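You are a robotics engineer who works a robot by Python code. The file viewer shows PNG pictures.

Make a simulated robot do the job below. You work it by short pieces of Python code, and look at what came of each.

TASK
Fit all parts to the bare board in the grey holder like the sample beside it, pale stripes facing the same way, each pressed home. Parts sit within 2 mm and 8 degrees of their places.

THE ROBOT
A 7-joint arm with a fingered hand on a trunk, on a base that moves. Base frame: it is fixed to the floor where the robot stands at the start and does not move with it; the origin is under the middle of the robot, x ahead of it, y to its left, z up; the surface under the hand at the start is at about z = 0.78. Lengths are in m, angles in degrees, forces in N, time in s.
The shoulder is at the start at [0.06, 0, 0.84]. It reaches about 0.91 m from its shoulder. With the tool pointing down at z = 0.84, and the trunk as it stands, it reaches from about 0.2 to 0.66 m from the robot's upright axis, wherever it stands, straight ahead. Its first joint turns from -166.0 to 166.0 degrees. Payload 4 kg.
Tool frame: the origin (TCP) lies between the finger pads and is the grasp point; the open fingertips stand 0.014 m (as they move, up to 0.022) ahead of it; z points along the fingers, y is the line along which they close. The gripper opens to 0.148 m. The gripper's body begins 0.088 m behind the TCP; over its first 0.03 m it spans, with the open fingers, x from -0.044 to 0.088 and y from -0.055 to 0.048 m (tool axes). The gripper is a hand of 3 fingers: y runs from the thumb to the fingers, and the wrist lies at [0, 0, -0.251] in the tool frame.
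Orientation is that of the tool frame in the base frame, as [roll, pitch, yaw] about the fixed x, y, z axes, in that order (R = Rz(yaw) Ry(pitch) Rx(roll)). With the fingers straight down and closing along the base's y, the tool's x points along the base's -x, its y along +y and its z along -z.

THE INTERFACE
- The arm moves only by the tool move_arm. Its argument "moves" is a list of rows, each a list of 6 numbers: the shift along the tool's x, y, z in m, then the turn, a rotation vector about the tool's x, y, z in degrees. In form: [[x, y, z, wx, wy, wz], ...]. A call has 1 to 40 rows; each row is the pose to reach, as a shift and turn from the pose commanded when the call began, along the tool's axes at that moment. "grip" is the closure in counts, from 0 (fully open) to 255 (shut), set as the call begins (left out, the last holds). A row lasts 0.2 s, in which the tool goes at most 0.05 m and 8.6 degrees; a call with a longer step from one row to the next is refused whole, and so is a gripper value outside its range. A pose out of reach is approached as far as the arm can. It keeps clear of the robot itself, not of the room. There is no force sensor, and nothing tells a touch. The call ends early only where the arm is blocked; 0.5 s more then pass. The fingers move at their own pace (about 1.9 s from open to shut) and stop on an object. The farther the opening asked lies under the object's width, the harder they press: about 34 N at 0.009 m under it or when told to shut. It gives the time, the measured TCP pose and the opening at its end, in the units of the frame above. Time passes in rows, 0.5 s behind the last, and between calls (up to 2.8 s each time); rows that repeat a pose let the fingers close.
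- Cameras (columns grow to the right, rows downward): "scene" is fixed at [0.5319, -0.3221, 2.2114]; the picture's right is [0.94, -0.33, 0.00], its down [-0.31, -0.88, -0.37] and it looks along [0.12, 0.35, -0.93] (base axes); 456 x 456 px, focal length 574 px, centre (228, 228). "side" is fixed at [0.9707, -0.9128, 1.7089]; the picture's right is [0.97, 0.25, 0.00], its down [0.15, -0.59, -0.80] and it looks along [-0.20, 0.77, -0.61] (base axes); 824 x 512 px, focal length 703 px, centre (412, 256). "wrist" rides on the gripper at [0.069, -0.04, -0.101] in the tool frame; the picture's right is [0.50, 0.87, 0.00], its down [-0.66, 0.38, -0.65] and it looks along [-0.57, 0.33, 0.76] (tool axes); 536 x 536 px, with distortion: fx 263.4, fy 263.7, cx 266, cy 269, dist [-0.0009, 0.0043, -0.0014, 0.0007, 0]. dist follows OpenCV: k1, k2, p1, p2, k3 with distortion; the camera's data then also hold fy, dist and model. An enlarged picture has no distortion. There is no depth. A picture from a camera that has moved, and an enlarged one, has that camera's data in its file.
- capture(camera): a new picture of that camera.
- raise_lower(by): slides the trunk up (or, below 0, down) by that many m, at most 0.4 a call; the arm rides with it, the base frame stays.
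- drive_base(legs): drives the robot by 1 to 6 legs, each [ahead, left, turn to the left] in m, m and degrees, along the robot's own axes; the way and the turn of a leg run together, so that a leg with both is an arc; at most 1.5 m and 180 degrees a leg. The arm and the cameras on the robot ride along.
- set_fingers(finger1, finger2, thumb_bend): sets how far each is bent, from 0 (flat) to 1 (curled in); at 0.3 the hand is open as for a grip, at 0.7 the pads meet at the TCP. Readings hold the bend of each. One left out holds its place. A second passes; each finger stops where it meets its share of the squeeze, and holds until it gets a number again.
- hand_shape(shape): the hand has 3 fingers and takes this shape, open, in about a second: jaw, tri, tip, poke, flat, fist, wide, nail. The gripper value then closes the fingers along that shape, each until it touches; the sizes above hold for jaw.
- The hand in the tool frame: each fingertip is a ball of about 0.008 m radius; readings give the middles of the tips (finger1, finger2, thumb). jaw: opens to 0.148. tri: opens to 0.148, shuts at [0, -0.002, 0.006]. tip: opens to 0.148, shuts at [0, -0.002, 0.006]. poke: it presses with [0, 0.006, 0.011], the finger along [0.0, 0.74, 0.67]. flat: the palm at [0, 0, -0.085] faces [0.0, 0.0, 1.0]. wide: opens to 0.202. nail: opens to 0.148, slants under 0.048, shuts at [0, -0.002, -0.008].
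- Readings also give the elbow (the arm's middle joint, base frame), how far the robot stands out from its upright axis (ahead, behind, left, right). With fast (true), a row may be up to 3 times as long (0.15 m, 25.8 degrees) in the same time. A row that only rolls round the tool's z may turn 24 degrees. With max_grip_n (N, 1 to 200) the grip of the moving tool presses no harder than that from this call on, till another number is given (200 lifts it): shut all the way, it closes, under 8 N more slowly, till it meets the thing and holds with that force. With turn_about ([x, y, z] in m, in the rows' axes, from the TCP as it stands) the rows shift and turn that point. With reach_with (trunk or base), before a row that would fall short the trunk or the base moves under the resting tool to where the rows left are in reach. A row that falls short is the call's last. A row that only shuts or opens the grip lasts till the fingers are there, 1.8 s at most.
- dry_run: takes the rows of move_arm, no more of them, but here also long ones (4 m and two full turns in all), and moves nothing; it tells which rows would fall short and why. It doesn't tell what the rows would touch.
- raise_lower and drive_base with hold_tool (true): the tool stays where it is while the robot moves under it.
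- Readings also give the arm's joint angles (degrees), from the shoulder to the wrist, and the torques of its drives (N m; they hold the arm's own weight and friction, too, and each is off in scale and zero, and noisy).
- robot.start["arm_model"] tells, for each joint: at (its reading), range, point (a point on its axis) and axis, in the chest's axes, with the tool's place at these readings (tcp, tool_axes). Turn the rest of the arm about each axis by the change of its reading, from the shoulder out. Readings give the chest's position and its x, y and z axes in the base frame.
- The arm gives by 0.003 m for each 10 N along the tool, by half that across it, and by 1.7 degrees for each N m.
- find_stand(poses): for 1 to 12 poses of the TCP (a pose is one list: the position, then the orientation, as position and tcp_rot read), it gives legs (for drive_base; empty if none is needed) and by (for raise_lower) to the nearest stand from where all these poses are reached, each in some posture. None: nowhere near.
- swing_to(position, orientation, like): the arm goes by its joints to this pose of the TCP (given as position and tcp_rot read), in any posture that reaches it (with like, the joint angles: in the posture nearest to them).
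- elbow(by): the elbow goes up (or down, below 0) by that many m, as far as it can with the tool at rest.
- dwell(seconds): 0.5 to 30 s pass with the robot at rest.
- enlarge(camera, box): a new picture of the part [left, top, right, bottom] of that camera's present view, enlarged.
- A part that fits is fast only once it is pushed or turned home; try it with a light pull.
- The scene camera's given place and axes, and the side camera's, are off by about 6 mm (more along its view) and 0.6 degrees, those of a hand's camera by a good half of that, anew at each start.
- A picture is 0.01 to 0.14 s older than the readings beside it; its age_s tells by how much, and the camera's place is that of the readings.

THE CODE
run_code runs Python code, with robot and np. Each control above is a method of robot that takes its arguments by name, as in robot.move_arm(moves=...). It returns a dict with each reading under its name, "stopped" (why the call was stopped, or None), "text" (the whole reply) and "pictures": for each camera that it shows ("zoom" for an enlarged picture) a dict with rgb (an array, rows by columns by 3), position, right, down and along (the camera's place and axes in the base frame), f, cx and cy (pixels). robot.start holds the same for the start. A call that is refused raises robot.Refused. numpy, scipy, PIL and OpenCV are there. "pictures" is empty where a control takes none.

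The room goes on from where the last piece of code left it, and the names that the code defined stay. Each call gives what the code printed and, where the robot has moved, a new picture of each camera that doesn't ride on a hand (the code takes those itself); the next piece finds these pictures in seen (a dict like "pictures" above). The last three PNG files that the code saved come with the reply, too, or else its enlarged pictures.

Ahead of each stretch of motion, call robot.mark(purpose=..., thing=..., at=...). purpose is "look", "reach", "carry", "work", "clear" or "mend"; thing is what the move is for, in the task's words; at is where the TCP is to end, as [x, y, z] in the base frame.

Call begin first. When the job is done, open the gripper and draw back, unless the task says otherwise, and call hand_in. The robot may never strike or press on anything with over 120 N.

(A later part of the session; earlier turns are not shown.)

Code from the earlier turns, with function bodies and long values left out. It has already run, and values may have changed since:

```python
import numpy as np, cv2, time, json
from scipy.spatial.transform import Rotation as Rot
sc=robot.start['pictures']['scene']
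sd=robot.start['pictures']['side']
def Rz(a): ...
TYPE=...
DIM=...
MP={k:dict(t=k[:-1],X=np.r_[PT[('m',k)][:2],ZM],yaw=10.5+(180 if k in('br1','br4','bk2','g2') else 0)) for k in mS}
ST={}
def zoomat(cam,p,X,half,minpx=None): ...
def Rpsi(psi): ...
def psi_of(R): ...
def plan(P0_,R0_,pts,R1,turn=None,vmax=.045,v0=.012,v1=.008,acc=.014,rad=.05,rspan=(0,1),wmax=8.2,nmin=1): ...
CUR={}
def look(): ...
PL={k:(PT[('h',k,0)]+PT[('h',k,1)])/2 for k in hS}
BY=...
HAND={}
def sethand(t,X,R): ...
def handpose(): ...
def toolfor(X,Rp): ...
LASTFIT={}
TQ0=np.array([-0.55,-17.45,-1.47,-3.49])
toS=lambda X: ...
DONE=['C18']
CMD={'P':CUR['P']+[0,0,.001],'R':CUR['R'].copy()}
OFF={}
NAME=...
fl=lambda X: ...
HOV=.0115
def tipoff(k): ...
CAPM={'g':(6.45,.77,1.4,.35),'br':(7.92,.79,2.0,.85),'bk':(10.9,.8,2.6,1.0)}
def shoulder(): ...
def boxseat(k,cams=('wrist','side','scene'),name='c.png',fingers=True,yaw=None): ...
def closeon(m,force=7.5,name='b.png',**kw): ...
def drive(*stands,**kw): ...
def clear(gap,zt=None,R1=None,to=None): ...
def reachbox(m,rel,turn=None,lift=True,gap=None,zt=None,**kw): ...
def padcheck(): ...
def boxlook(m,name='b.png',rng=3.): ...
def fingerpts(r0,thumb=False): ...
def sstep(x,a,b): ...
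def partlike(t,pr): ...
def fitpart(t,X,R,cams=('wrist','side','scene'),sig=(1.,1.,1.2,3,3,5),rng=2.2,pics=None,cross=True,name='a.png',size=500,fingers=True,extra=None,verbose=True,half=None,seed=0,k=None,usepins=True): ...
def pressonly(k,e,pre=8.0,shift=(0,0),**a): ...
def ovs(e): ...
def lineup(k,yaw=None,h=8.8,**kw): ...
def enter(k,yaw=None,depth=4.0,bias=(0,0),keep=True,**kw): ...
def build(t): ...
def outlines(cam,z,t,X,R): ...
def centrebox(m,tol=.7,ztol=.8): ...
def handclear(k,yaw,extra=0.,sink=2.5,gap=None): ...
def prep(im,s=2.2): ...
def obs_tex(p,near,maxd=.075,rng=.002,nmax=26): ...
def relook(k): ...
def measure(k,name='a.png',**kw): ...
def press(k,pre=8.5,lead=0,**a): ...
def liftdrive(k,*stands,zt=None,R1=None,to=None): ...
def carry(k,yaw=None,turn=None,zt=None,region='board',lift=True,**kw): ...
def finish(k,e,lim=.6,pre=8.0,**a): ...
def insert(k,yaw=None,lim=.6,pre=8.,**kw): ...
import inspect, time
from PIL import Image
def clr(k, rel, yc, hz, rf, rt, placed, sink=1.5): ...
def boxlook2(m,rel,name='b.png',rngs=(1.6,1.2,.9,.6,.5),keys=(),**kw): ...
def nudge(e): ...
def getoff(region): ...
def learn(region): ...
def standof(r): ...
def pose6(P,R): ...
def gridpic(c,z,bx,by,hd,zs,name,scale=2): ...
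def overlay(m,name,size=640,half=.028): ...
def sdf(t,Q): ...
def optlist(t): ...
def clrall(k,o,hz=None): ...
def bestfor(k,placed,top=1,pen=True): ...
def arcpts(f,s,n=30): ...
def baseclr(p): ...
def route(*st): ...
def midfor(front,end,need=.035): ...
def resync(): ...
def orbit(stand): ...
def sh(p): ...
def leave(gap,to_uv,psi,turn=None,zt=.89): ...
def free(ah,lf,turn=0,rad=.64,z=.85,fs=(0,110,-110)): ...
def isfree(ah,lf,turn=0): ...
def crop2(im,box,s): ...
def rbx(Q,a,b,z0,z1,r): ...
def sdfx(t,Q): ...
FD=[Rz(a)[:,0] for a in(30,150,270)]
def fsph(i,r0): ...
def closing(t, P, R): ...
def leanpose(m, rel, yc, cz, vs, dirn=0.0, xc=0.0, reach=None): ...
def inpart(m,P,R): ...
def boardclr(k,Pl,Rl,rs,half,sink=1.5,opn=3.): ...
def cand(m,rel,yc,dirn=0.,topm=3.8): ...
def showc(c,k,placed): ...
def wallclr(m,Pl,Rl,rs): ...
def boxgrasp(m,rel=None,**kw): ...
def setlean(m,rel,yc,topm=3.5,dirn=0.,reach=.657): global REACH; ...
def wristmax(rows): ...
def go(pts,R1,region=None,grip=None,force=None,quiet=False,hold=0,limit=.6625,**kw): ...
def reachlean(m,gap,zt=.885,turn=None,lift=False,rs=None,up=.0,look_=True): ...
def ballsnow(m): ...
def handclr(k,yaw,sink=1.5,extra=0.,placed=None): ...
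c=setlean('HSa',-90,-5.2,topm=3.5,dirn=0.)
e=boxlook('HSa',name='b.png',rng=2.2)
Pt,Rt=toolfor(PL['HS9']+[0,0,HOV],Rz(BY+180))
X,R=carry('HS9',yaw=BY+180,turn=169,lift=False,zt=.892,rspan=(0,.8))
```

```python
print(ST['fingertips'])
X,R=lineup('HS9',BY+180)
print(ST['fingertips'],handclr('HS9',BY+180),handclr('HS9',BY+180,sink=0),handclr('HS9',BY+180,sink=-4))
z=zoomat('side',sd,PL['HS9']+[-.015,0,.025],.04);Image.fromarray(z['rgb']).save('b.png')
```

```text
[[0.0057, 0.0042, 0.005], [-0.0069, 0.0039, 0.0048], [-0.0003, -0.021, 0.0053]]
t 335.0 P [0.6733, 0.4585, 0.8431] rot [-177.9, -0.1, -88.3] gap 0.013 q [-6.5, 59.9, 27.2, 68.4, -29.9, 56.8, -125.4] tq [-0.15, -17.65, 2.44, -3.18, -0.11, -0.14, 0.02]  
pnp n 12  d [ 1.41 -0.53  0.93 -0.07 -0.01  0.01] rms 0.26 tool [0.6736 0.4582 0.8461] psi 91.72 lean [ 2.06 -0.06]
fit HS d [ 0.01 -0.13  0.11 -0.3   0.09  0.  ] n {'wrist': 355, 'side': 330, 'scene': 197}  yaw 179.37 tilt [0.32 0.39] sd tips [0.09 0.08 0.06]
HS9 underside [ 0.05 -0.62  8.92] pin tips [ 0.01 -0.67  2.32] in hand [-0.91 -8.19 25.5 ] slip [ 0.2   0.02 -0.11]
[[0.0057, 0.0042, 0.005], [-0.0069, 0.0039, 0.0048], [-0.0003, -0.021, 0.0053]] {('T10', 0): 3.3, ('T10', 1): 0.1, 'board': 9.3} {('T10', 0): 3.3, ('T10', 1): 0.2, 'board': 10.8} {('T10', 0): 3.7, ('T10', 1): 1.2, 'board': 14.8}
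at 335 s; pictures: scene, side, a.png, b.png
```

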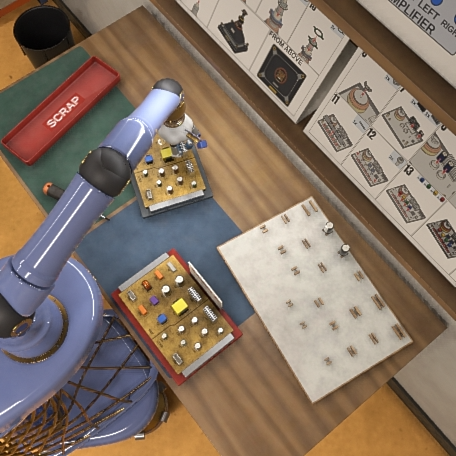

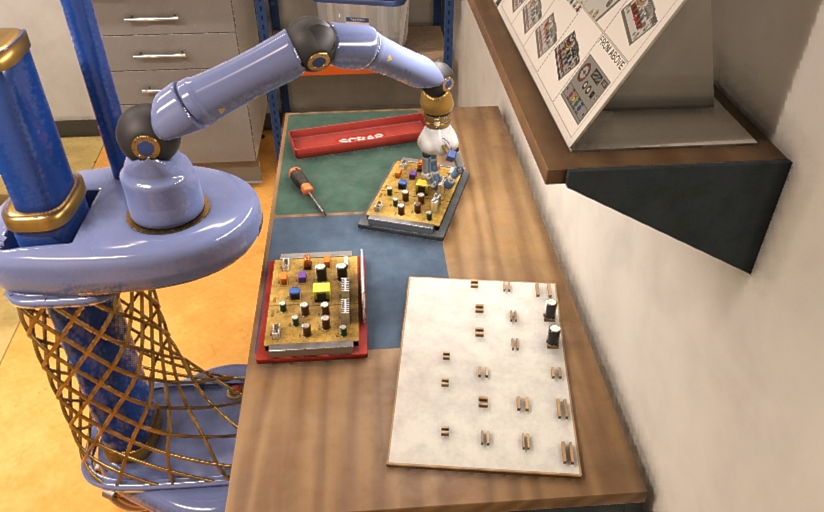

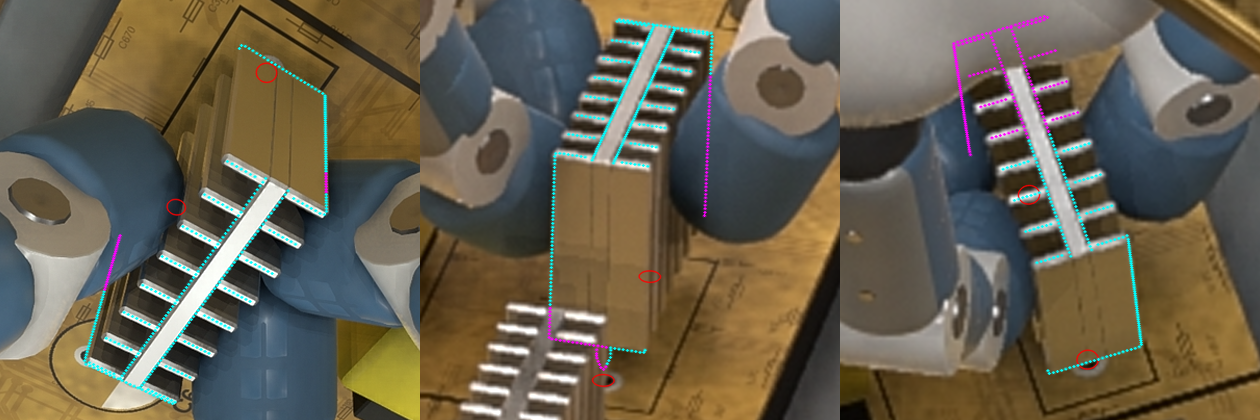

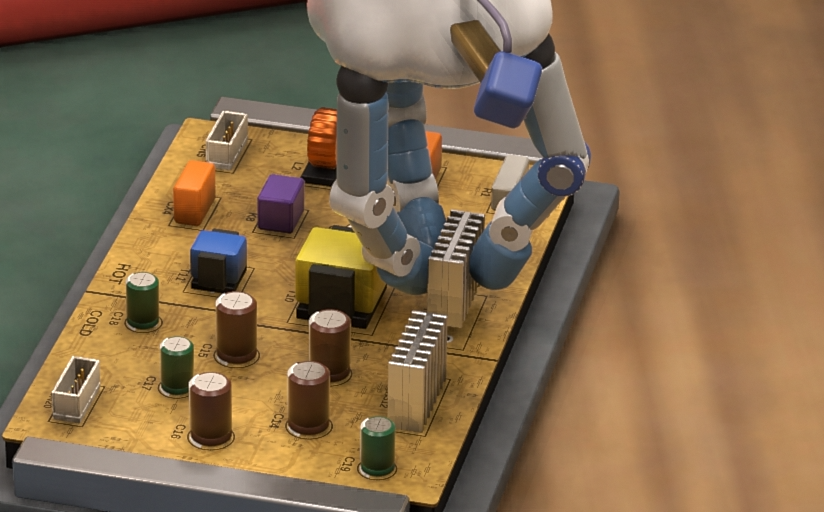

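```python
k='HS9';e,R=enter(k,BY+180,bias=ovs(tipoff(k))*.7+np.array([.15,0]),depth=4)
if np.hypot(*tipoff(k))<1.3 and e[2]<6.3:
    ok=finish(k,e,lim=.5,max_grip_n=9.5);print(ok)
```

```text
t 336.1 P [0.6737, 0.4594, 0.8376] rot [-177.9, -0.1, -88.3] gap 0.013 q [-6.7, 60.7, 27.0, 67.9, -30.0, 56.5, -125.3] tq [-0.45, -17.03, 2.36, -3.63, -0.14, -0.22, 0.0]  
pnp n 14  d [ 0.95 -0.18  0.81 -0.04  0.    0.02] rms 0.21 tool [0.674  0.459  0.8408] psi 91.71 lean [ 2.09 -0.1 ]
fit HS d [ 0.01 -0.07  0.09  0.03  0.18 -0.01] n {'wrist': 356, 'side': 317, 'scene': 197}  yaw 179.35 tilt [0.47 0.41] sd tips [0.09 0.08 0.06]
HS9 underside [0.42 0.09 3.67] pin tips [ 0.37  0.04 -2.92] in hand [-0.85 -8.15 25.41] slip [ 0.07  0.04 -0.09]
F 1.5
t 337.3 P [0.6732, 0.4592, 0.8344] rot [-177.4, 0.1, -88.4] gap 0.0146 q [-6.7, 60.8, 26.8, 68.7, -30.4, 55.1, -125.0] tq [-0.09, -11.57, 0.84, -1.62, -0.19, 0.08, 0.02]  
pnp n 13  d [ 1.6  -0.99 -0.16 -0.1   0.    0.09] rms 0.21 tool [0.6734 0.4588 0.8357] psi 91.75 lean [2.52 0.14]
F 10.7 [[0.0057, 0.0038, 0.0053], [-0.0069, 0.0041, 0.0034], [-0.0003, -0.021, 0.0053]]
HS9 seat (outline) [-0.04  0.33 -0.23] tilt [ 0.2 -0.2] yaw -0.1
t 338.7 P [0.6728, 0.4604, 0.839] rot [-177.9, 0.1, -88.4] gap 0.0126 q [-6.6, 60.4, 27.0, 68.4, -30.1, 56.1, -125.2] tq [-0.17, -19.31, 2.64, -4.3, -0.07, -0.06, -0.04]  
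pnp n 13  d [ 1.83 -1.25  0.14 -0.13 -0.02  0.08] rms 0.28 tool [0.6737 0.4586 0.8404] psi 91.72 lean [2.13 0.03]
pull F -2.3 [[0.0066, 0.0051, 0.0057], [-0.0095, 0.0048, 0.0056], [-0.0002, -0.0218, 0.0068]]
HS9 seat (outline) [-0.26  0.26 -0.25] tilt [ 0.7 -0.1] yaw 0.1
True
at 339 s; pictures: scene, side, a.png, c.png
```

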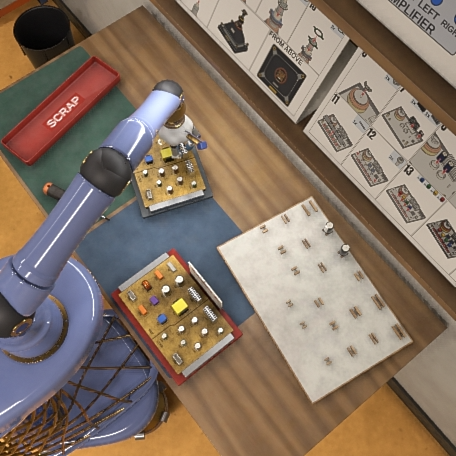

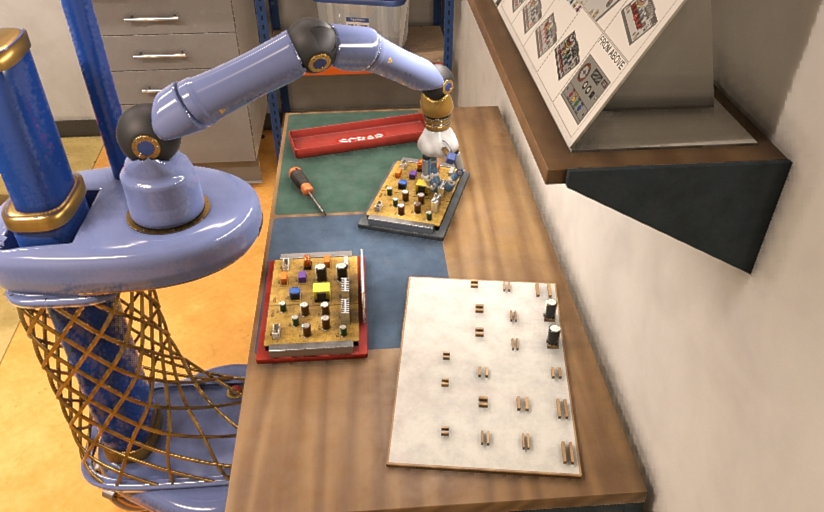

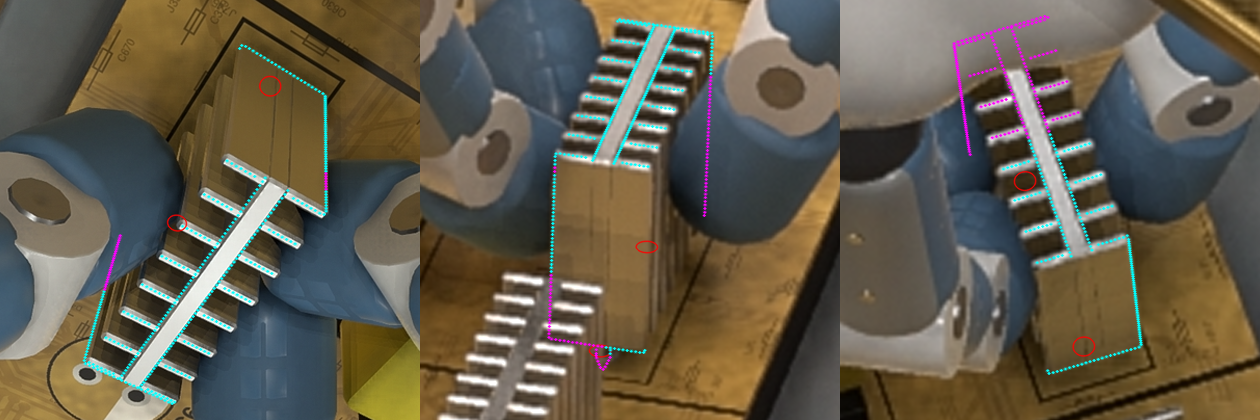

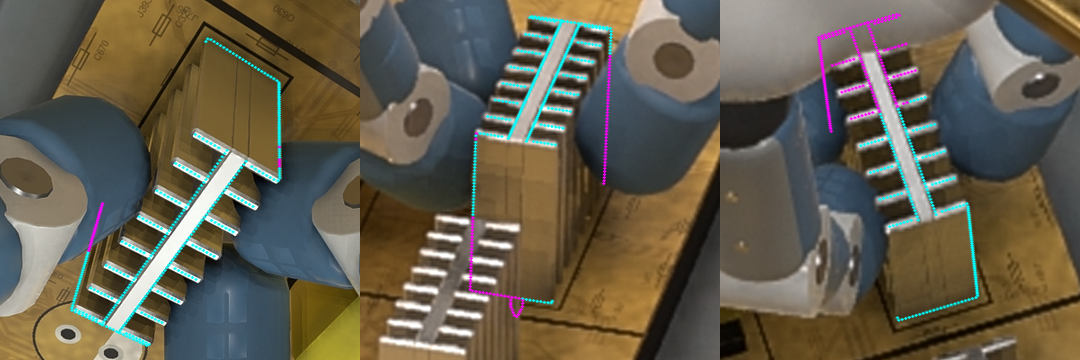

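```python
tp=np.array(ST['fingertips'])*1000;r0=[tp[i]@FD[i] for i in range(3)];print(r0)
for dr in(0,2,4,6,9,12,15):
    row=[]
    for up in(0,2,5,10):
        c=99
        for i in range(2):
            Q,rr=fsph(i,r0[i]+dr);W=CUR['P']+[0,0,up/1000]+Q/1000@CUR['R'].T
            for n in('T10','HS12','C13'): c=min(c,float((sdfx(TYPE[n],(W-PL[n])@Rz(BY)*1000)-rr).min()))
        row.append(round(c,1))
    print(dr,row)
print(CAPM)
Image.fromarray(np.zeros((8,8,3),np.uint8)).save('a.png')
```

```text
[np.float64(8.265767664977295), np.float64(10.627241335952169), np.float64(21.8)]
0 [1.9, 2.5, 3.7, 6.2]
2 [1.6, 2.0, 3.1, 5.4]
4 [1.3, 1.7, 2.5, 4.7]
6 [1.2, 1.4, 2.1, 4.1]
9 [1.1, 1.2, 1.7, 3.8]
12 [1.3, 1.4, 1.9, 3.9]
15 [2.2, 2.2, 2.7, 4.6]
{'g': (6.45, 0.77, 1.4, 0.35), 'br': (7.92, 0.79, 2.0, 0.85), 'bk': (10.9, 0.8, 2.6, 1.0)}
at 339 s; pictures: a.png
```

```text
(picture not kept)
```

```python
clear(.034,zt=.885)
robot.mark(purpose='reach',thing=NAME['bk'],at=fl(MP['bk2']['X']+[0,0,.032]))
r=drive((0.166,-0.22,0.))
c=setlean('bk2',12,0.,topm=3.8,dirn=0.);showc(c,'C7',DONE);print('wall',wallclr('bk2',c['Pl'],c['Rl'],[22]*3))
reachlean('bk2',37,zt=.885)
e=boxlook('bk2',name='a.png');learn('mat');ballsnow('bk2')
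boxseat('HS9',('side','scene'))
Image.fromarray(CUR['p']['rgb']).save('b.png')
```

```text
base [ 0.1665 -0.2197 -0.016 ] t 347.6  reading-CMD [-1.1 -7.2 -2. ]
bk2 rel 12 yc 0.0 dir 0 lean 14.5 cz 25.7 r [18.1 18.2 17.8] balls [[17, -6, 22], [-13, -12, 30], [-3, 17, 27]]
      half 0 low 12.5 {'C6?': -8.5}
      half 180 low 12.5 {'K8': -1.9, 'T10': 2.6}
wall 50.65090182159972
t 351.0 P [0.9786, 0.045, 0.8231] rot [-176.9, 14.1, -157.5] gap 0.0378 q [7.9, 77.5, 14.2, 32.2, -17.3, 57.1, -91.9] tq [-0.17, -19.26, 1.03, -4.26, -0.06, -0.31, -0.04]  
camera shift [ 0.61 -1.15  1.04] error mm [-2.69 -2.47 -3.11]
offset mat [ -3.8 -10.1  -2.9] [-0.11  0.29 -0.68]
  beyond the reading [-2.7 -2.9 -0.9]
would touch at [(15.5, [17.5, -3.0, 19.6]), (21.9, [-12.6, -12.6, 27.4]), (16.2, [0.1, 17.8, 24.1])]
HS9 seat (outline) [ 0.06 -0.03  0.06] tilt [-0.2  0.1] yaw 0.1
at 351 s; pictures: scene, side, a.png, c.png, b.png
```

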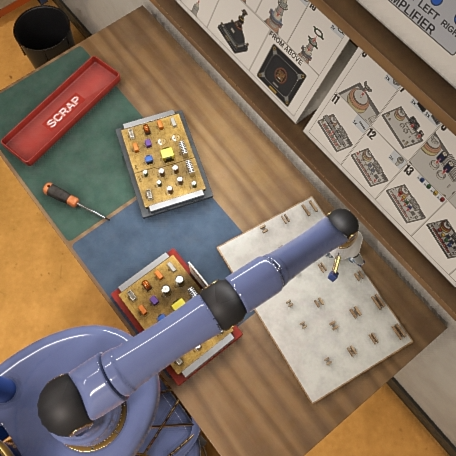

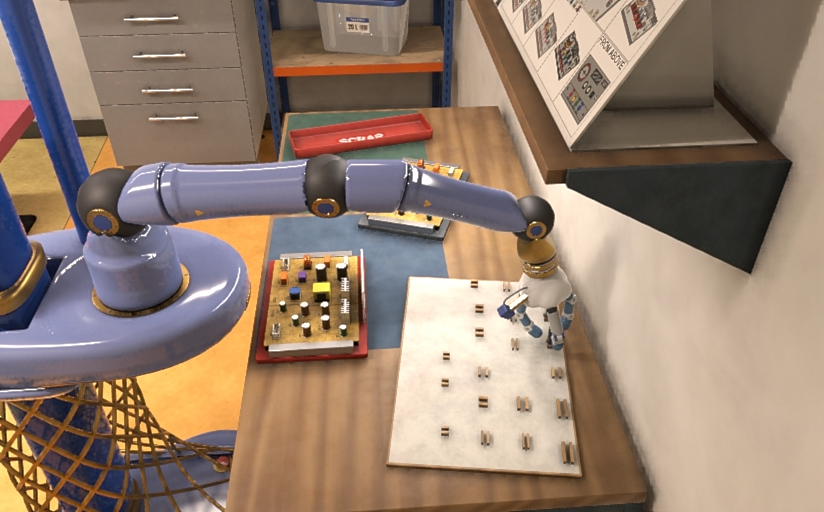

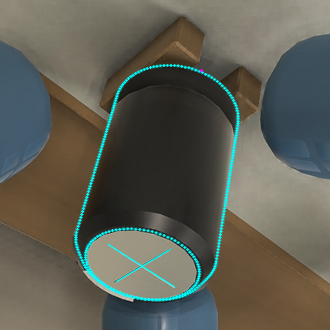

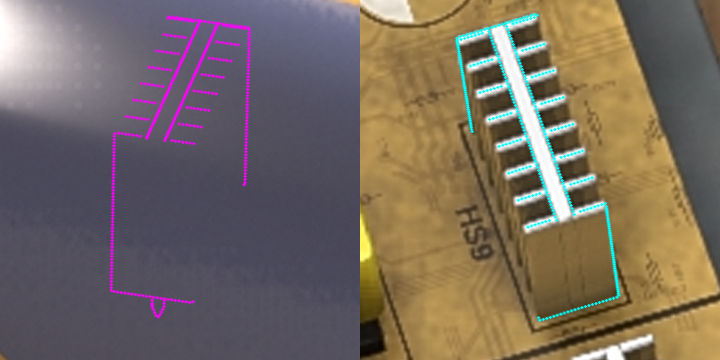

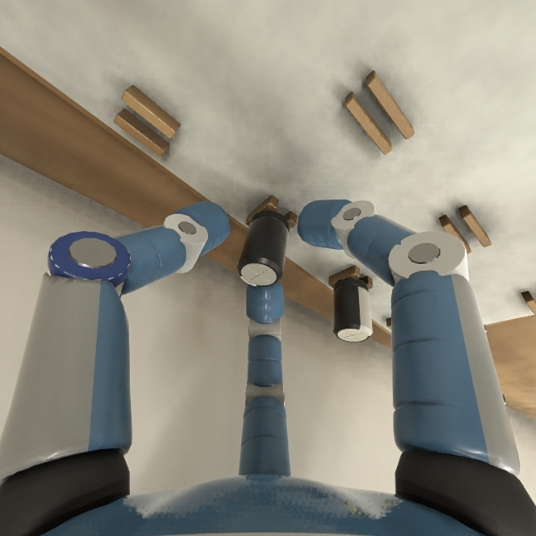

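```python
nudge(e);e=boxlook('bk2',name='b.png',rng=2.2);ballsnow('bk2')
if np.hypot(*e[:2])>1.0 or abs(e[2])>1.3: nudge(e);e=boxlook('bk2',name='b.png',rng=2.2);ballsnow('bk2')
if np.hypot(*e[:2])<1.1 and abs(e[2])<1.4:
    X,R=closeon('bk2',cams=('wrist','side'),name='a.png')
    X,R=fitpart('bk',X,R,cams=('wrist','side'),sig=(1.2,1.2,.8,4,4,4),name='a.png',size=600);sethand('bk',X,R);print(HAND['X']*1000,'lean in hand',np.degrees(HAND['R'][:2,2]))
    print(handclr('C7',BY),handclr('C7',BY,sink=0))
```

```text
t 351.7 P [0.9824, 0.0468, 0.8273] rot [-176.9, 14.1, -157.5] gap 0.0378 q [7.4, 78.6, 14.3, 29.1, -17.2, 59.0, -92.3] tq [-0.89, -19.41, 0.79, -4.6, -0.04, -0.25, -0.09]  
camera shift [-0.89 -1.29  1.19] error mm [-0.35 -0.68  1.12]
would touch at [(17.9, [17.1, -5.0, 23.3]), (19.0, [-13.1, -12.0, 31.0]), (17.3, [-2.7, 17.6, 28.4])]
t 353.0 P [0.9822, 0.0469, 0.8271] rot [-176.9, 14.1, -157.5] gap 0.0186 q [7.4, 78.6, 14.3, 29.1, -17.2, 59.0, -92.3] tq [-0.45, -19.19, 0.73, -4.49, -0.1, -0.39, -0.04]  
[[0.0145, 0.0083, 0.0062], [-0.0146, 0.0086, 0.0046], [-0.0006, -0.0163, 0.0054]]
fit bk d [ 0.14  0.62 -0.23 -0.27 -1.39  3.29] n {'wrist': 231, 'side': 118} ['wrist'] yaw -166.2 tilt [-1.39  0.23] sd tips [0.09 0.11 0.07]
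in hand [ 5.14  2.21 31.82]
fit bk d [ 0.41  0.14 -0.39  0.16  0.59 -0.85] n {'wrist': 233, 'side': 117}  yaw -167.06 tilt [-0.8   0.08] sd tips [0.09 0.11 0.08]
[ 4.962   2.3169 32.2675] lean in hand [-13.2774  -2.6456]
{('CX3', 2): 8.1, 'board': 12.5} {('CX3', 2): 8.9, 'board': 14.0}
at 353 s; pictures: scene, side, b.png, a.png
```

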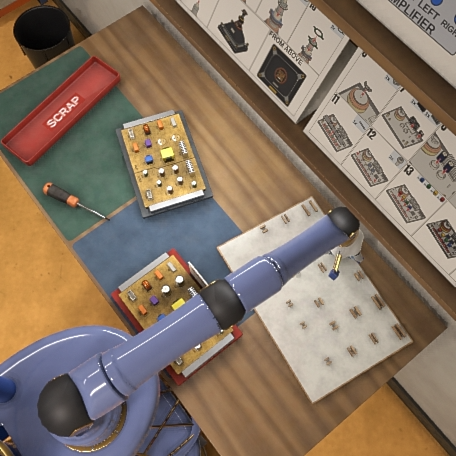

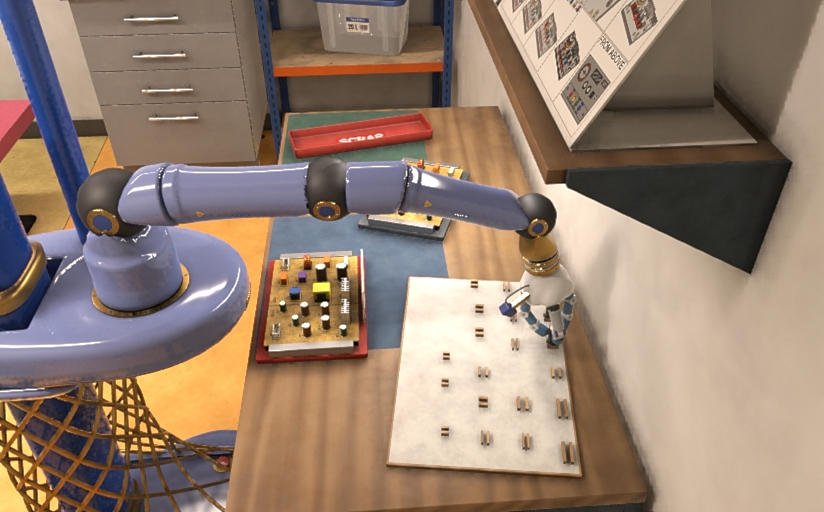

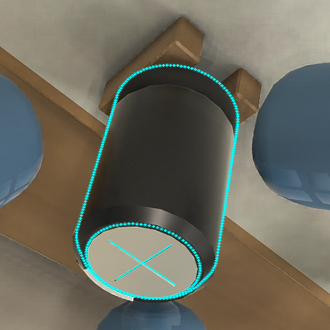

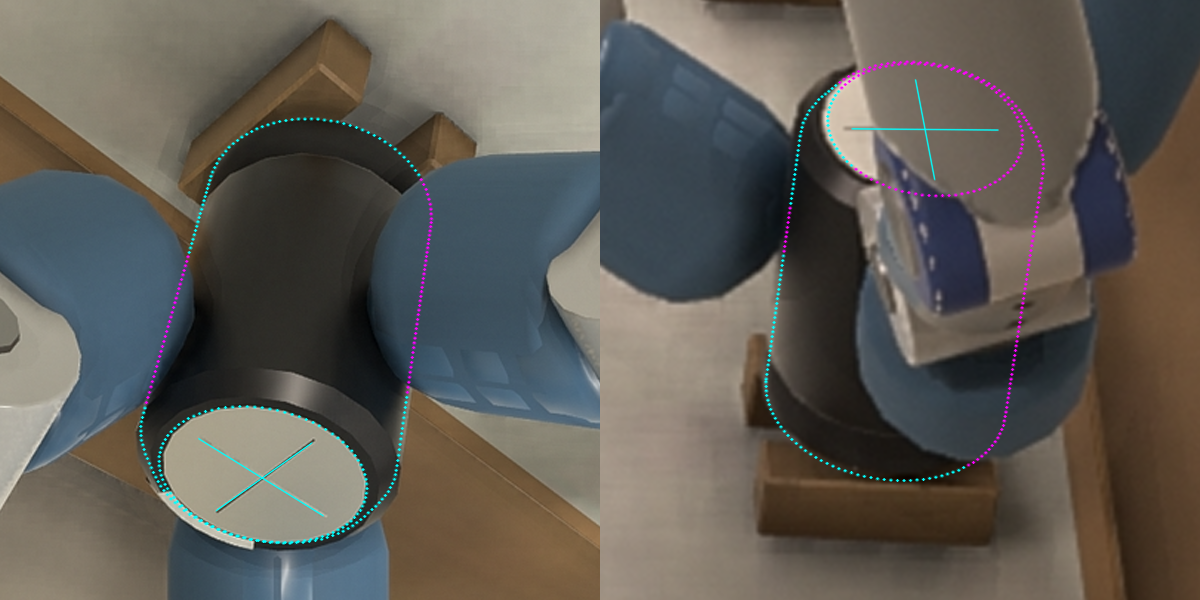

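```python
pics=dict(LASTFIT['pics']);res=[];C0_=CAPM['bk']
for r_ in(10.9,11.1):
    for c_ in(1.4,2.0,2.6):
        for zb in(.3,1.0):
            CAPM['bk']=(r_,.8*10.9/r_,c_,zb);Xa,Ra=fitpart('bk',X,R,pics=pics,sig=(.6,.6,.4,1.5,1.5,2),rng=1.3,name=None,verbose=False,usepins=False);s=LASTFIT['score']/LASTFIT['n']
            fitpart('bk',MP['bk1']['X'],Rz(10.5),pics=MP['bk1']['pics'],sig=(.6,.6,.1,.1,.1,1),rng=1.3,name=None,verbose=False,usepins=False,fingers=False)
            res.append((s+LASTFIT['score']/LASTFIT['n'],s,CAPM['bk'],Xa,Ra))
res.sort(key=lambda e:-e[0])
for r_ in res[:4]: print(round(r_[0],3),round(r_[1],3),r_[2],((r_[3]-MP['bk2']['X'])*1000).round(2),np.degrees(r_[4][:2,2]).round(2))
CAPM['bk']=res[0][2];X,R=fitpart('bk',res[0][3],res[0][4],pics=pics,sig=(.6,.6,.4,1.5,1.5,2),name='b.png',size=500,usepins=False);sethand('bk',X,R)
```

```text
Traceback (most recent call last):
  File "code156", line 7, in <module>
    fitpart('bk',MP['bk1']['X'],Rz(10.5),pics=MP['bk1']['pics'],sig=(.6,.6,.1,.1,.1,1),rng=1.3,name=None,verbose=False,usepins=False,fingers=False)
                                              ~~~~~~~~~^^^^^^^^
KeyError: 'pics'
at 353 s; pictures: none, as the robot has not moved
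```

```python
res=[]
for r_ in(10.9,11.1):
    for c_ in(1.4,2.0,2.6):
        for zb in(.3,1.0):
            CAPM['bk']=(r_,.8*10.9/r_,c_,zb);Xa,Ra=fitpart('bk',X,R,pics=pics,sig=(.6,.6,.4,1.5,1.5,2),rng=1.3,name=None,verbose=False,usepins=False);s=LASTFIT['score']/LASTFIT['n']
            res.append((s,s,CAPM['bk'],Xa,Ra))
res.sort(key=lambda e:-e[0])
for r_ in res[:5]: print(round(r_[0],3),r_[2],((r_[3]-MP['bk2']['X'])*1000).round(2),np.degrees(r_[4][:2,2]).round(2))
CAPM['bk']=res[0][2];X,R=fitpart('bk',res[0][3],res[0][4],pics=pics,sig=(.6,.6,.4,1.5,1.5,2),name='b.png',size=500,usepins=False);sethand('bk',X,R)
```

```text
0.607 (11.1, 0.7855855855855857, 1.4, 1.0) [0.73 0.89 0.35] [-1.15 -0.28]
0.604 (11.1, 0.7855855855855857, 1.4, 0.3) [1.26 1.31 0.32] [-1.94 -0.71]
0.595 (11.1, 0.7855855855855857, 2.6, 1.0) [ 1.19  1.25 -0.5 ] [-0.89  0.24]
0.591 (10.9, 0.8, 1.4, 0.3) [0.99 0.93 0.58] [-1.64 -0.75]
0.589 (11.1, 0.7855855855855857, 2.0, 0.3) [1.06 1.13 0.72] [-1.96 -0.89]
fit bk d [-0.   -0.03  0.01  0.04  0.03 -1.09] n {'wrist': 235, 'side': 116}  yaw -168.68 tilt [-1.12 -0.3 ] sd tips [0.09 0.11 0.08]
at 353 s; pictures: b.png
```

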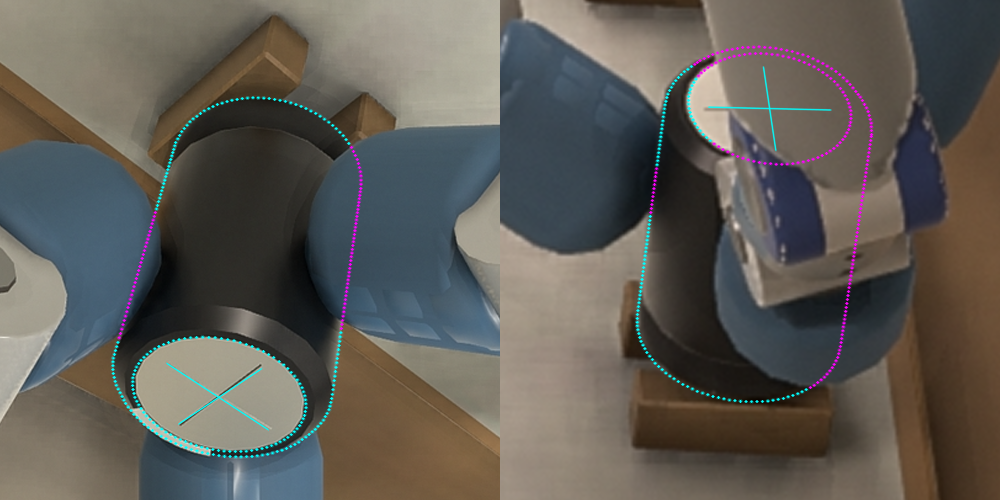

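```python
X,R=handpose();sethand('bk',X,Rz(1.0)@R)
liftdrive('C7',(0.166,0.045,0.),zt=.897)
look();X,R=fitpart('bk',*handpose(),cams=('wrist',),sig=(.7,.7,.5,2.5,2.5,2),name='b.png',size=420);sethand('bk',X,R);print(HAND['X']*1000,'lean in hand',np.degrees(HAND['R'][:2,2]))
Pt,Rt=toolfor(PL['C7']+[0,0,HOV],Rz(BY));print(psi_of(Rt),np.linalg.norm(Pt-Rt[:,2]*.251-shoulder()),handclr('C7',BY))
X,R=carry('C7',turn=-191,lift=False,zt=.897,rspan=(0,.78))
print(handclr('C7',BY),handclr('C7',BY,sink=0))
```

```text
Traceback (most recent call last):
  File "code158", line 3, in <module>
    liftdrive('C7',(0.166,0.045,0.),zt=.897)
    ~~~~~~~~~^^^^^^^^^^^^^^^^^^^^^^^^^^^^^^^
  File "code90", line 7, in liftdrive
    go([np.r_[CUR['P'][:2],zt]]+([to] if to is not None else []),CUR['R'] if R1 is None else R1,v0=.005,v1=.012,quiet=True,rspan=(.2,1));drive(*stands)
    ~~^^^^^^^^^^^^^^^^^^^^^^^^^^^^^^^^^^^^^^^^^^^^^^^^^^^^^^^^^^^^^^^^^^^^^^^^^^^^^^^^^^^^^^^^^^^^^^^^^^^^^^^^^^^^^^^^^^^^^^^^^^^^^^^^^^
  File "code134", line 19, in go
    w=wristmax(rows);assert w[0]<limit,('wrist too far',w)
                            ^^^^^^^^^^
AssertionError: ('wrist too far', (np.float64(0.662640202497441), np.float64(0.662640202497441)))
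at 353 s; pictures: none, as the robot has not moved
```

```python
print('drift',((ST['P']-CMD['P'])*1000).round(1),Rot.from_matrix(ST['R']@CMD['R'].T).as_rotvec(degrees=True).round(2))
def cmdsync():
    CMD['P']=ST['P'].copy();CMD['R']=ST['R'].copy();OFF['mat']=[(np.zeros(3),np.eye(3))];OFF['board']=[(np.zeros(3),np.eye(3))]
cmdsync()
def liftback(k,stand,zt,back=.03):
    robot.mark(purpose='carry',thing=NAME[HAND['t']]+' '+k,at=fl(PL[k]+[0,0,HAND['X'][2]]))
    P0_=CUR['P'].copy();go([P0_+[0,0,.03],np.r_[(P0_-back*Rz(19)[:,0])[:2],zt]],CUR['R'],v0=.005,v1=.012,rad=.015,quiet=True);drive(stand);cmdsync()
liftback('C7',(0.166,0.045,0.),.897)
look();X,R=fitpart('bk',*handpose(),cams=('wrist',),sig=(.7,.7,.5,2.5,2.5,2),name='b.png',size=420);sethand('bk',X,R);print(HAND['X']*1000,'lean in hand',np.degrees(HAND['R'][:2,2]))
Pt,Rt=toolfor(PL['C7']+[0,0,HOV],Rz(BY));print(psi_of(Rt),np.linalg.norm(Pt-Rt[:,2]*.251-shoulder()),handclr('C7',BY))
X,R=carry('C7',turn=-191,lift=False,zt=.897,rspan=(0,.78))
print(handclr('C7',BY),handclr('C7',BY,sink=0))
```

```text
drift [-2.8 -9.3 -4.3] [-0.16  0.23 -0.68]
base [0.1657 0.0449 0.0329] t 356.5  reading-CMD [-0.6 -0.2  2.5]
fit bk d [ 0.39  0.14  0.   -0.74 -1.28  2.34] n {'wrist': 231} ['wrist'] yaw -165.23 tilt [-2.36  0.34] sd tips [0.19 0.14 0.19]
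[ 4.2304  2.0969 32.1622] lean in hand [-11.9318  -1.806 ]
-173.44510343589326 0.6320452361966157 {('CX3', 2): 7.4, 'board': 12.8}
Traceback (most recent call last):
  File "code159", line 12, in <module>
    X,R=carry('C7',turn=-191,lift=False,zt=.897,rspan=(0,.78))
        ~~~~~^^^^^^^^^^^^^^^^^^^^^^^^^^^^^^^^^^^^^^^^^^^^^^^^^
  File "code90", line 12, in carry
    go(([np.r_[CUR['P'][:2],zt]] if lift else [])+[np.r_[Pt[:2],zt],Pt],Rt,region=region,turn=turn,**a)
    ~~^^^^^^^^^^^^^^^^^^^^^^^^^^^^^^^^^^^^^^^^^^^^^^^^^^^^^^^^^^^^^^^^^^^^^^^^^^^^^^^^^^^^^^^^^^^^^^^^^
  File "code134", line 19, in go
    w=wristmax(rows);assert w[0]<limit,('wrist too far',w)
                            ^^^^^^^^^^
AssertionError: ('wrist too far', (np.float64(0.6676373174850496), np.float64(0.6325521651209217)))
at 356 s; pictures: scene, side, b.png
```

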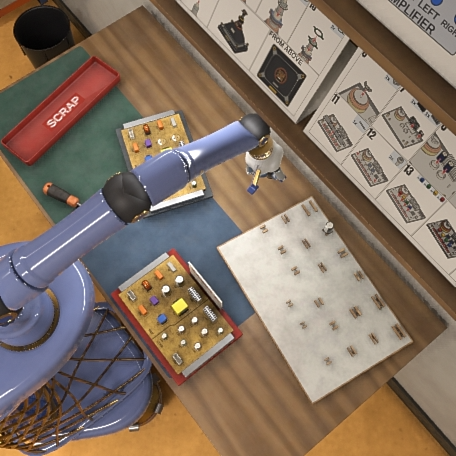

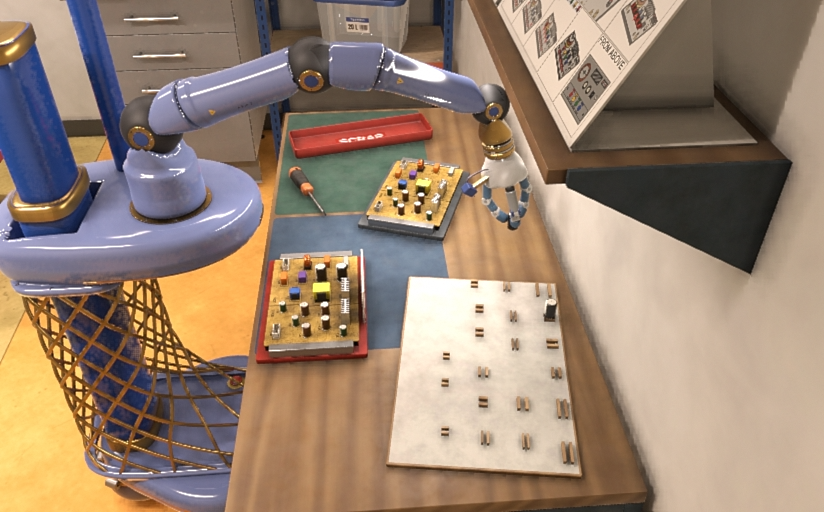

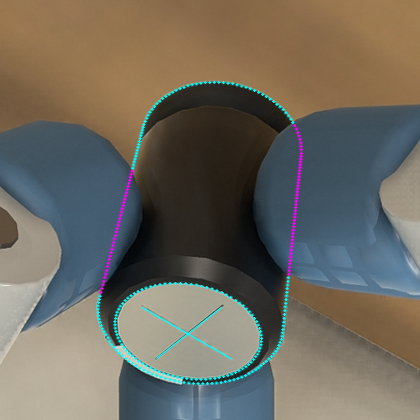

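```python
def carry2(k,yaw=None,turn=None,zt=.897,via=None,rs=(0,.8)):
    Pt,Rt=toolfor(PL[k]+[0,0,HOV],Rz(BY if yaw is None else yaw));robot.mark(purpose='carry',thing=NAME[HAND['t']]+' '+k,at=fl(Pt-[0,0,HOV]))
    go(([] if via is None else [via])+[np.r_[Pt[:2],zt],Pt],Rt,region='board',turn=turn,rspan=rs,rad=.03,v0=.012,v1=.005)
    X,R=measure(k,sig=(.6,.6,.8,2,2,3),size=420);learn('board');TQ0[:]=ST['joint torques'][:4];return X,R
mid=(CUR['P']+np.r_[Pt[:2],.897])/2;mid[2]=.897
for inw in(0,.015,.025,.035):
    via=mid-inw*Rz(19+10)[:,0];rows=plan(CMD['P'],CMD['R'],[via,np.r_[Pt[:2],.897],Pt],Rt,turn=-191,rspan=(0,.82),rad=.03,v0=.012,v1=.005);print(inw,wristmax(rows),len(rows))
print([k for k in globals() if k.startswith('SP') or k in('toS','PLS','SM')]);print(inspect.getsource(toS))
z=zoomat('scene',sc,toS(PL['C7']),.11);a=Image.fromarray(z['rgb']).resize((760,760),Image.LANCZOS)
z=zoomat('side',sd,PL['C7'],.06);b_=Image.fromarray(z['rgb'])
a.save('a.png');b_.save('b.png')
```

```text
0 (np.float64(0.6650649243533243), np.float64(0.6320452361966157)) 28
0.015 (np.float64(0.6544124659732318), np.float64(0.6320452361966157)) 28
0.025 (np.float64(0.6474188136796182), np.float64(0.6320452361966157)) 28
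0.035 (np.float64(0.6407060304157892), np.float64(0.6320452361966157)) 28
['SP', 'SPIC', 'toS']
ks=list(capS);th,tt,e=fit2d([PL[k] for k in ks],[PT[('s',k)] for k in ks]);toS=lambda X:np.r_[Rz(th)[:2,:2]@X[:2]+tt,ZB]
at 356 s; pictures: a.png, b.png
```

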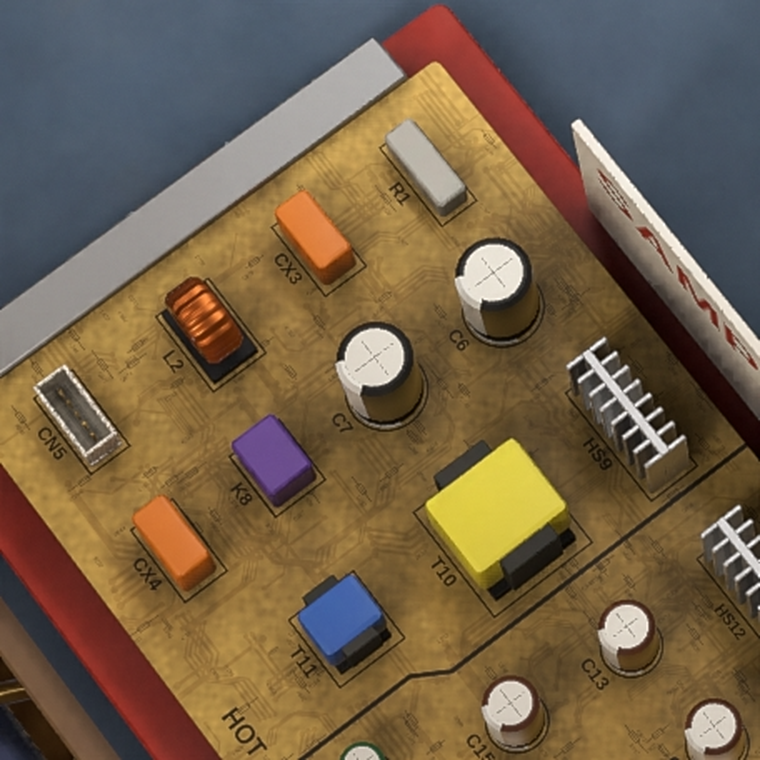

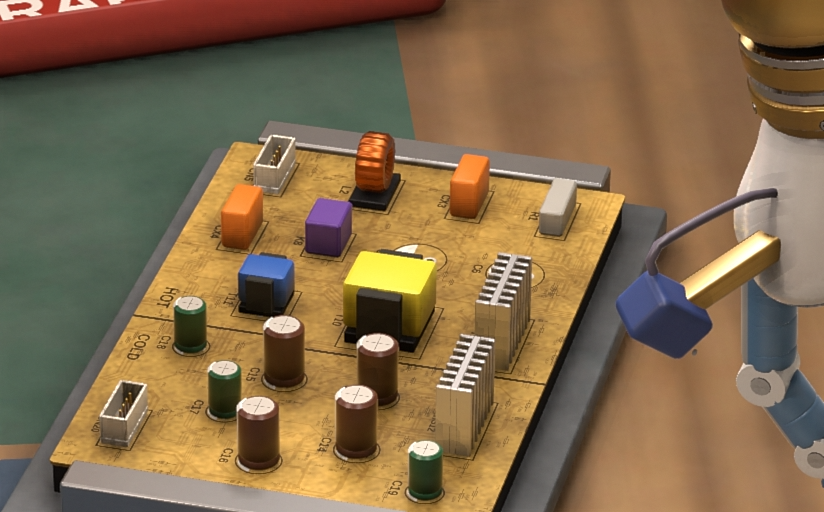

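```python
X,R=carry2('C7',turn=-191,via=mid-.02*Rz(29)[:,0],rs=(0,.82))
print(handclr('C7',BY),handclr('C7',BY,sink=0))
```

```text
t 362.4 P [0.6353, 0.5146, 0.8531] rot [-177.9, 12.1, 7.2] gap 0.0186 q [-25.8, 66.9, -14.7, 48.6, 22.1, 76.2, 113.6] tq [-0.15, -18.65, -1.1, -3.77, 0.08, 0.08, -0.07]  
pnp n 17  d [ 1.38 -0.02  0.44 -0.07  0.    0.01] rms 0.3 tool [0.6372 0.5146 0.8556] psi -173.03 lean [-12.21   0.51]
fit bk d [ 1.41  0.59  2.15 -1.95  2.95  2.33] n {'wrist': 229, 'side': 266, 'scene': 166} ['wrist', 'scene'] yaw 1.88 tilt [3.07 1.85] sd tips [0.06 0.08 0.03]
C7 underside [-0.16 -0.12 13.41] pin tips [-0.51 -0.33  6.82] in hand [ 4.28  2.1  29.91] slip [ 0.05  0.   -2.25]
offset board [-0.9 -0.6  1.6] [0.16 0.15 0.4 ]
  beyond the reading [-0.9 -0.6  1.6]
{('K8', 1): 6.5, ('CX3', 2): 8.6, 'board': 11.1} {('K8', 1): 7.5, 'board': 12.6}
at 362 s; pictures: scene, side, a.png
```

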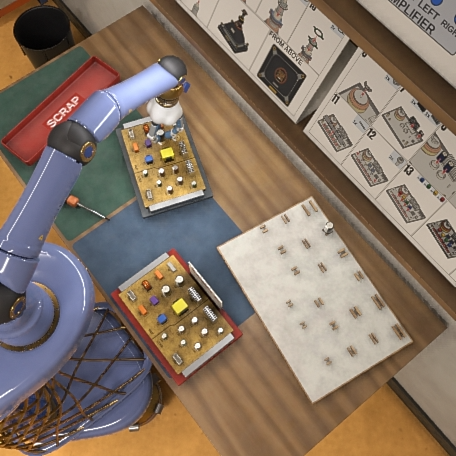

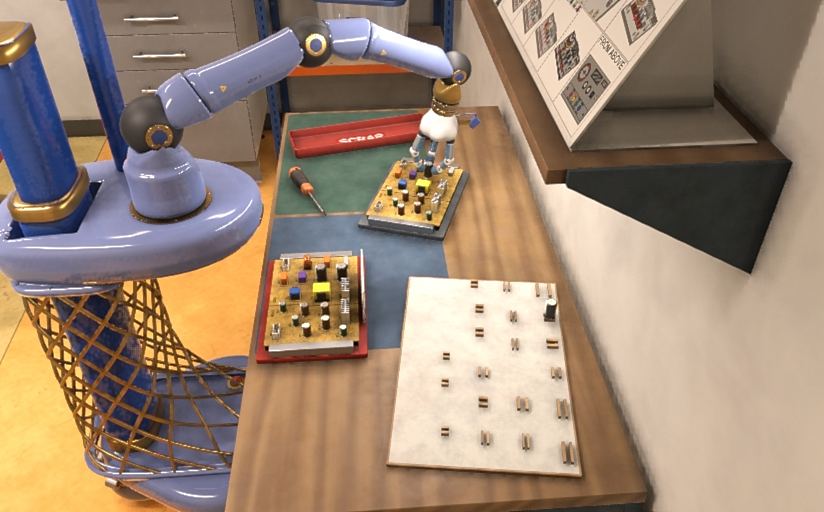

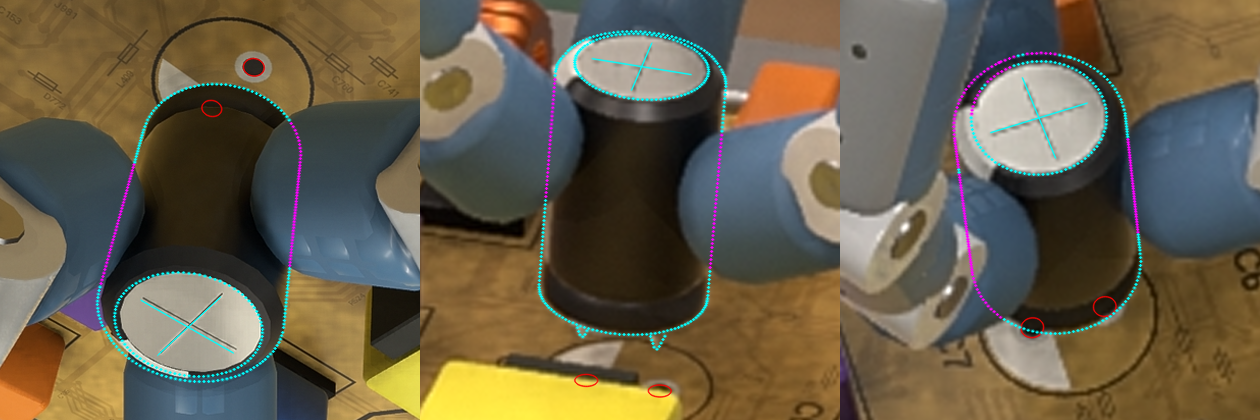

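```python
pics=dict(LASTFIT['pics']);res=[];H0=DIM['bk'][2];print(DIM['bk'])
for r_ in(10.75,10.9,11.05):
    for H_ in(34.6,35.2):
        for c_,zb in((1.4,1.0),(2.2,.5),(2.2,1.0)):
          for fr in(8.45,8.72):
            CAPM['bk']=(r_,fr/r_,c_,zb);DIM['bk']=(22,22,H_);Xa,Ra=fitpart('bk',X+[0,0,(H0-H_)/2000],R,pics=pics,sig=(.8,.8,.8,2,2,2),rng=1.3,name=None,verbose=False)
            res.append((LASTFIT['score']/LASTFIT['n'],H_,CAPM['bk'],Xa,Ra))
res.sort(key=lambda e:-e[0])
for r_ in res[:8]: print(round(r_[0],3),r_[1],np.round(r_[2],3),((r_[3]-PL['C7'])*1000).round(2),np.degrees(r_[4][:2,2]).round(2))
CAPM['bk']=res[0][2];DIM['bk']=(22,22,res[0][1]);X,R=fitpart('bk',res[0][3],res[0][4],pics=pics,sig=(.6,.6,.4,1.5,1.5,2),name='a.png',size=520,k='C7');sethand('bk',X,R);print(tipoff('C7'),HAND['X']*1000)
```

```text
(22, 22, 34.6)
0.669 34.6 [10.75   0.786  1.4    1.   ] [ 0.11  0.05 13.22] [3.01 1.49]
0.644 34.6 [10.75   0.786  2.2    1.   ] [ 0.12  0.05 13.22] [3.01 1.48]
0.63 34.6 [10.9    0.775  1.4    1.   ] [-0.02 -0.11 13.23] [3.21 1.73]
0.622 34.6 [10.9    0.775  2.2    1.   ] [-0.01 -0.09 13.28] [3.18 1.74]
0.603 34.6 [10.75   0.811  1.4    1.   ] [ 0.24  0.08 13.32] [2.6  1.29]
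0.586 34.6 [10.9  0.8  2.2  1. ] [ 0.12 -0.06 13.38] [2.71 1.59]
0.583 35.2 [10.75   0.786  1.4    1.   ] [-0.27 -0.14 12.7 ] [3.57 1.65]
0.582 34.6 [10.75   0.811  2.2    1.   ] [ 0.22  0.06 13.29] [2.5  1.49]
fit bk d [ 0.    0.   -0.02 -0.02 -0.02  0.02] n {'wrist': 223, 'side': 261, 'scene': 183} ['wrist', 'side', 'scene'] yaw 2.95 tilt [2.98 1.5 ] sd tips [0.06 0.08 0.03]
[-0.227  -0.1288] [ 4.607   1.9792 30.0557]
at 362 s; pictures: a.png
```

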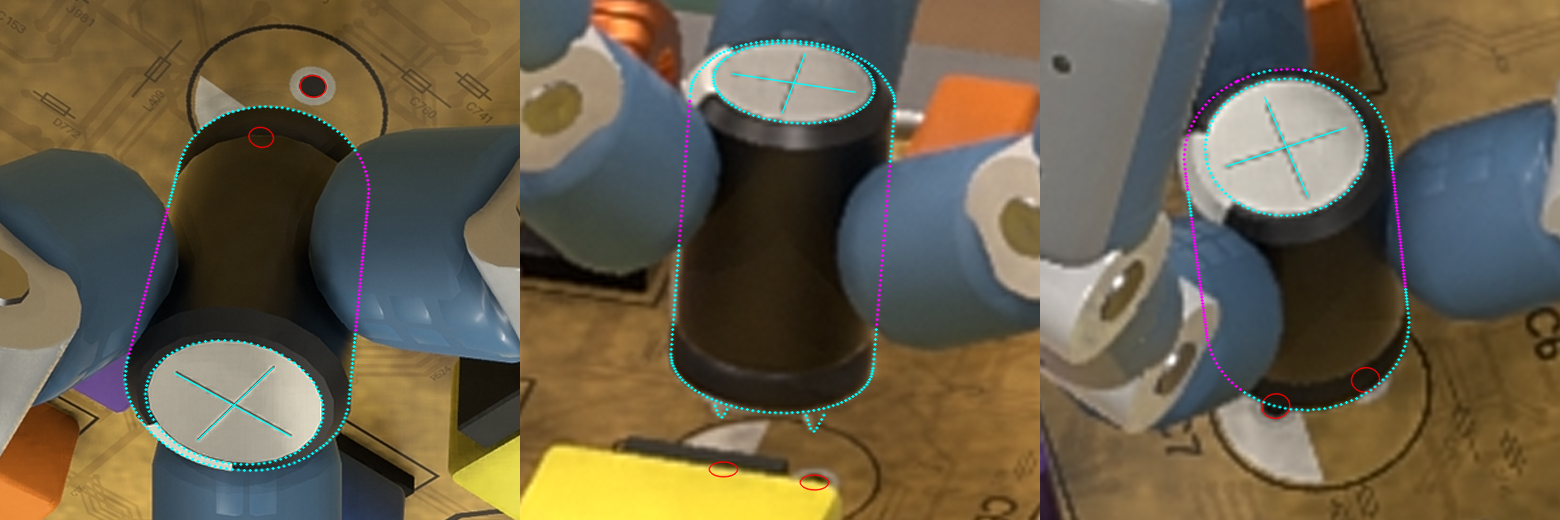

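```python
k='C7';X,R=lineup(k,name='b.png');print(handclr(k,BY))
if np.hypot(*tipoff(k))<1.7:
    e,R=enter(k,bias=ovs(tipoff(k))*.7,depth=4)
    if np.hypot(*tipoff(k))<1.2 and e[2]<6.3: print(finish(k,e,lim=.6))
```

```text
t 363.1 P [0.6353, 0.5165, 0.8495] rot [-177.0, 9.0, 3.2] gap 0.0186 q [-27.4, 63.1, -15.5, 57.1, 23.0, 68.3, 115.6] tq [-0.73, -17.86, -1.22, -3.99, 0.07, -0.01, 0.0]  
pnp n 12  d [ 1.52 -1.22 -0.14 -0.05 -0.03  0.15] rms 0.24 tool [0.6368 0.5136 0.8509] psi -176.9 lean [-9.08  2.33]
fit bk d [-0.23 -0.08 -0.06 -0.36  0.12 -1.15] n {'wrist': 224, 'side': 248, 'scene': 160} ['wrist', 'side', 'scene'] yaw -2.2 tilt [0.09 0.66] sd tips [0.07 0.08 0.03]
C7 underside [ 1.   -0.48  8.33] pin tips [ 0.99 -0.55  1.73] in hand [ 4.34  2.16 30.14] slip [-0.26  0.18  0.09]
{('K8', 1): 6.7, ('CX3', 2): 8.8, 'board': 11.5}
t 364.2 P [0.6344, 0.5156, 0.8449] rot [-176.5, 8.9, 4.8] gap 0.0187 q [-27.2, 63.1, -15.0, 57.6, 22.9, 67.5, 113.9] tq [-0.06, -16.85, -1.29, -3.38, -0.02, -0.02, 0.01]  
pnp n 12  d [ 0.81 -1.42  1.12 -0.12 -0.02  0.06] rms 0.23 tool [0.6357 0.5141 0.8479] psi -175.4 lean [-9.03  2.55]
fit bk d [-0.05  0.02  0.33 -0.21 -0.08 -0.18] n {'wrist': 223, 'side': 216, 'scene': 150} ['wrist', 'side', 'scene'] yaw -0.91 tilt [-0.12  0.42] sd tips [0.07 0.08 0.04]
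C7 underside [-0.02  0.19  5.69] pin tips [-0.    0.14 -0.91] in hand [ 4.26  2.18 29.82] slip [-0.08  0.02 -0.33]
F 3.0
t 365.5 P [0.6349, 0.515, 0.8392] rot [-176.4, 8.7, 4.8] gap 0.0193 q [-27.1, 63.7, -14.9, 57.7, 23.0, 66.5, 113.7] tq [0.23, -12.27, -1.03, -1.35, -0.21, -0.29, -0.04]  
pnp n 11  d [ 1.91 -0.73 -0.26 -0.03 -0.05  0.06] rms 0.18 tool [0.6362 0.5138 0.8412] psi -175.38 lean [-8.87  2.77]
F 10.8 [[0.014, 0.0083, 0.0044], [-0.0151, 0.0078, 0.0043], [-0.0007, -0.0152, 0.0057]]
C7 top off mm [0.06 0.11 0.26] miss [0.03 0.06 0.06] [('wrist', np.float64(0.0)), ('side', np.float64(0.0)), ('scene', np.float64(0.0))]
t 366.7 P [0.6362, 0.5156, 0.8427] rot [-176.7, 8.8, 4.8] gap 0.0196 q [-27.2, 63.3, -15.0, 57.7, 22.9, 67.2, 113.9] tq [-0.37, -18.68, -1.83, -4.06, 0.0, 0.42, -0.02]  
pnp n 12  d [ 0.57 -0.88  0.07 -0.05 -0.    0.03] rms 0.21 tool [0.6362 0.5135 0.8446] psi -175.38 lean [-8.95  2.49]
pull F -0.1 [[0.0156, 0.0088, 0.006], [-0.0161, 0.0088, 0.0064], [-0.0003, -0.0163, 0.0057]]
C7 top off mm [ 0.02 -0.23  0.3 ] miss [0.04 0.01 0.04] [('wrist', np.float64(0.2)), ('side', np.float64(0.5)), ('scene', np.float64(0.0))]
True
at 367 s; pictures: scene, side, b.png, a.png
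```

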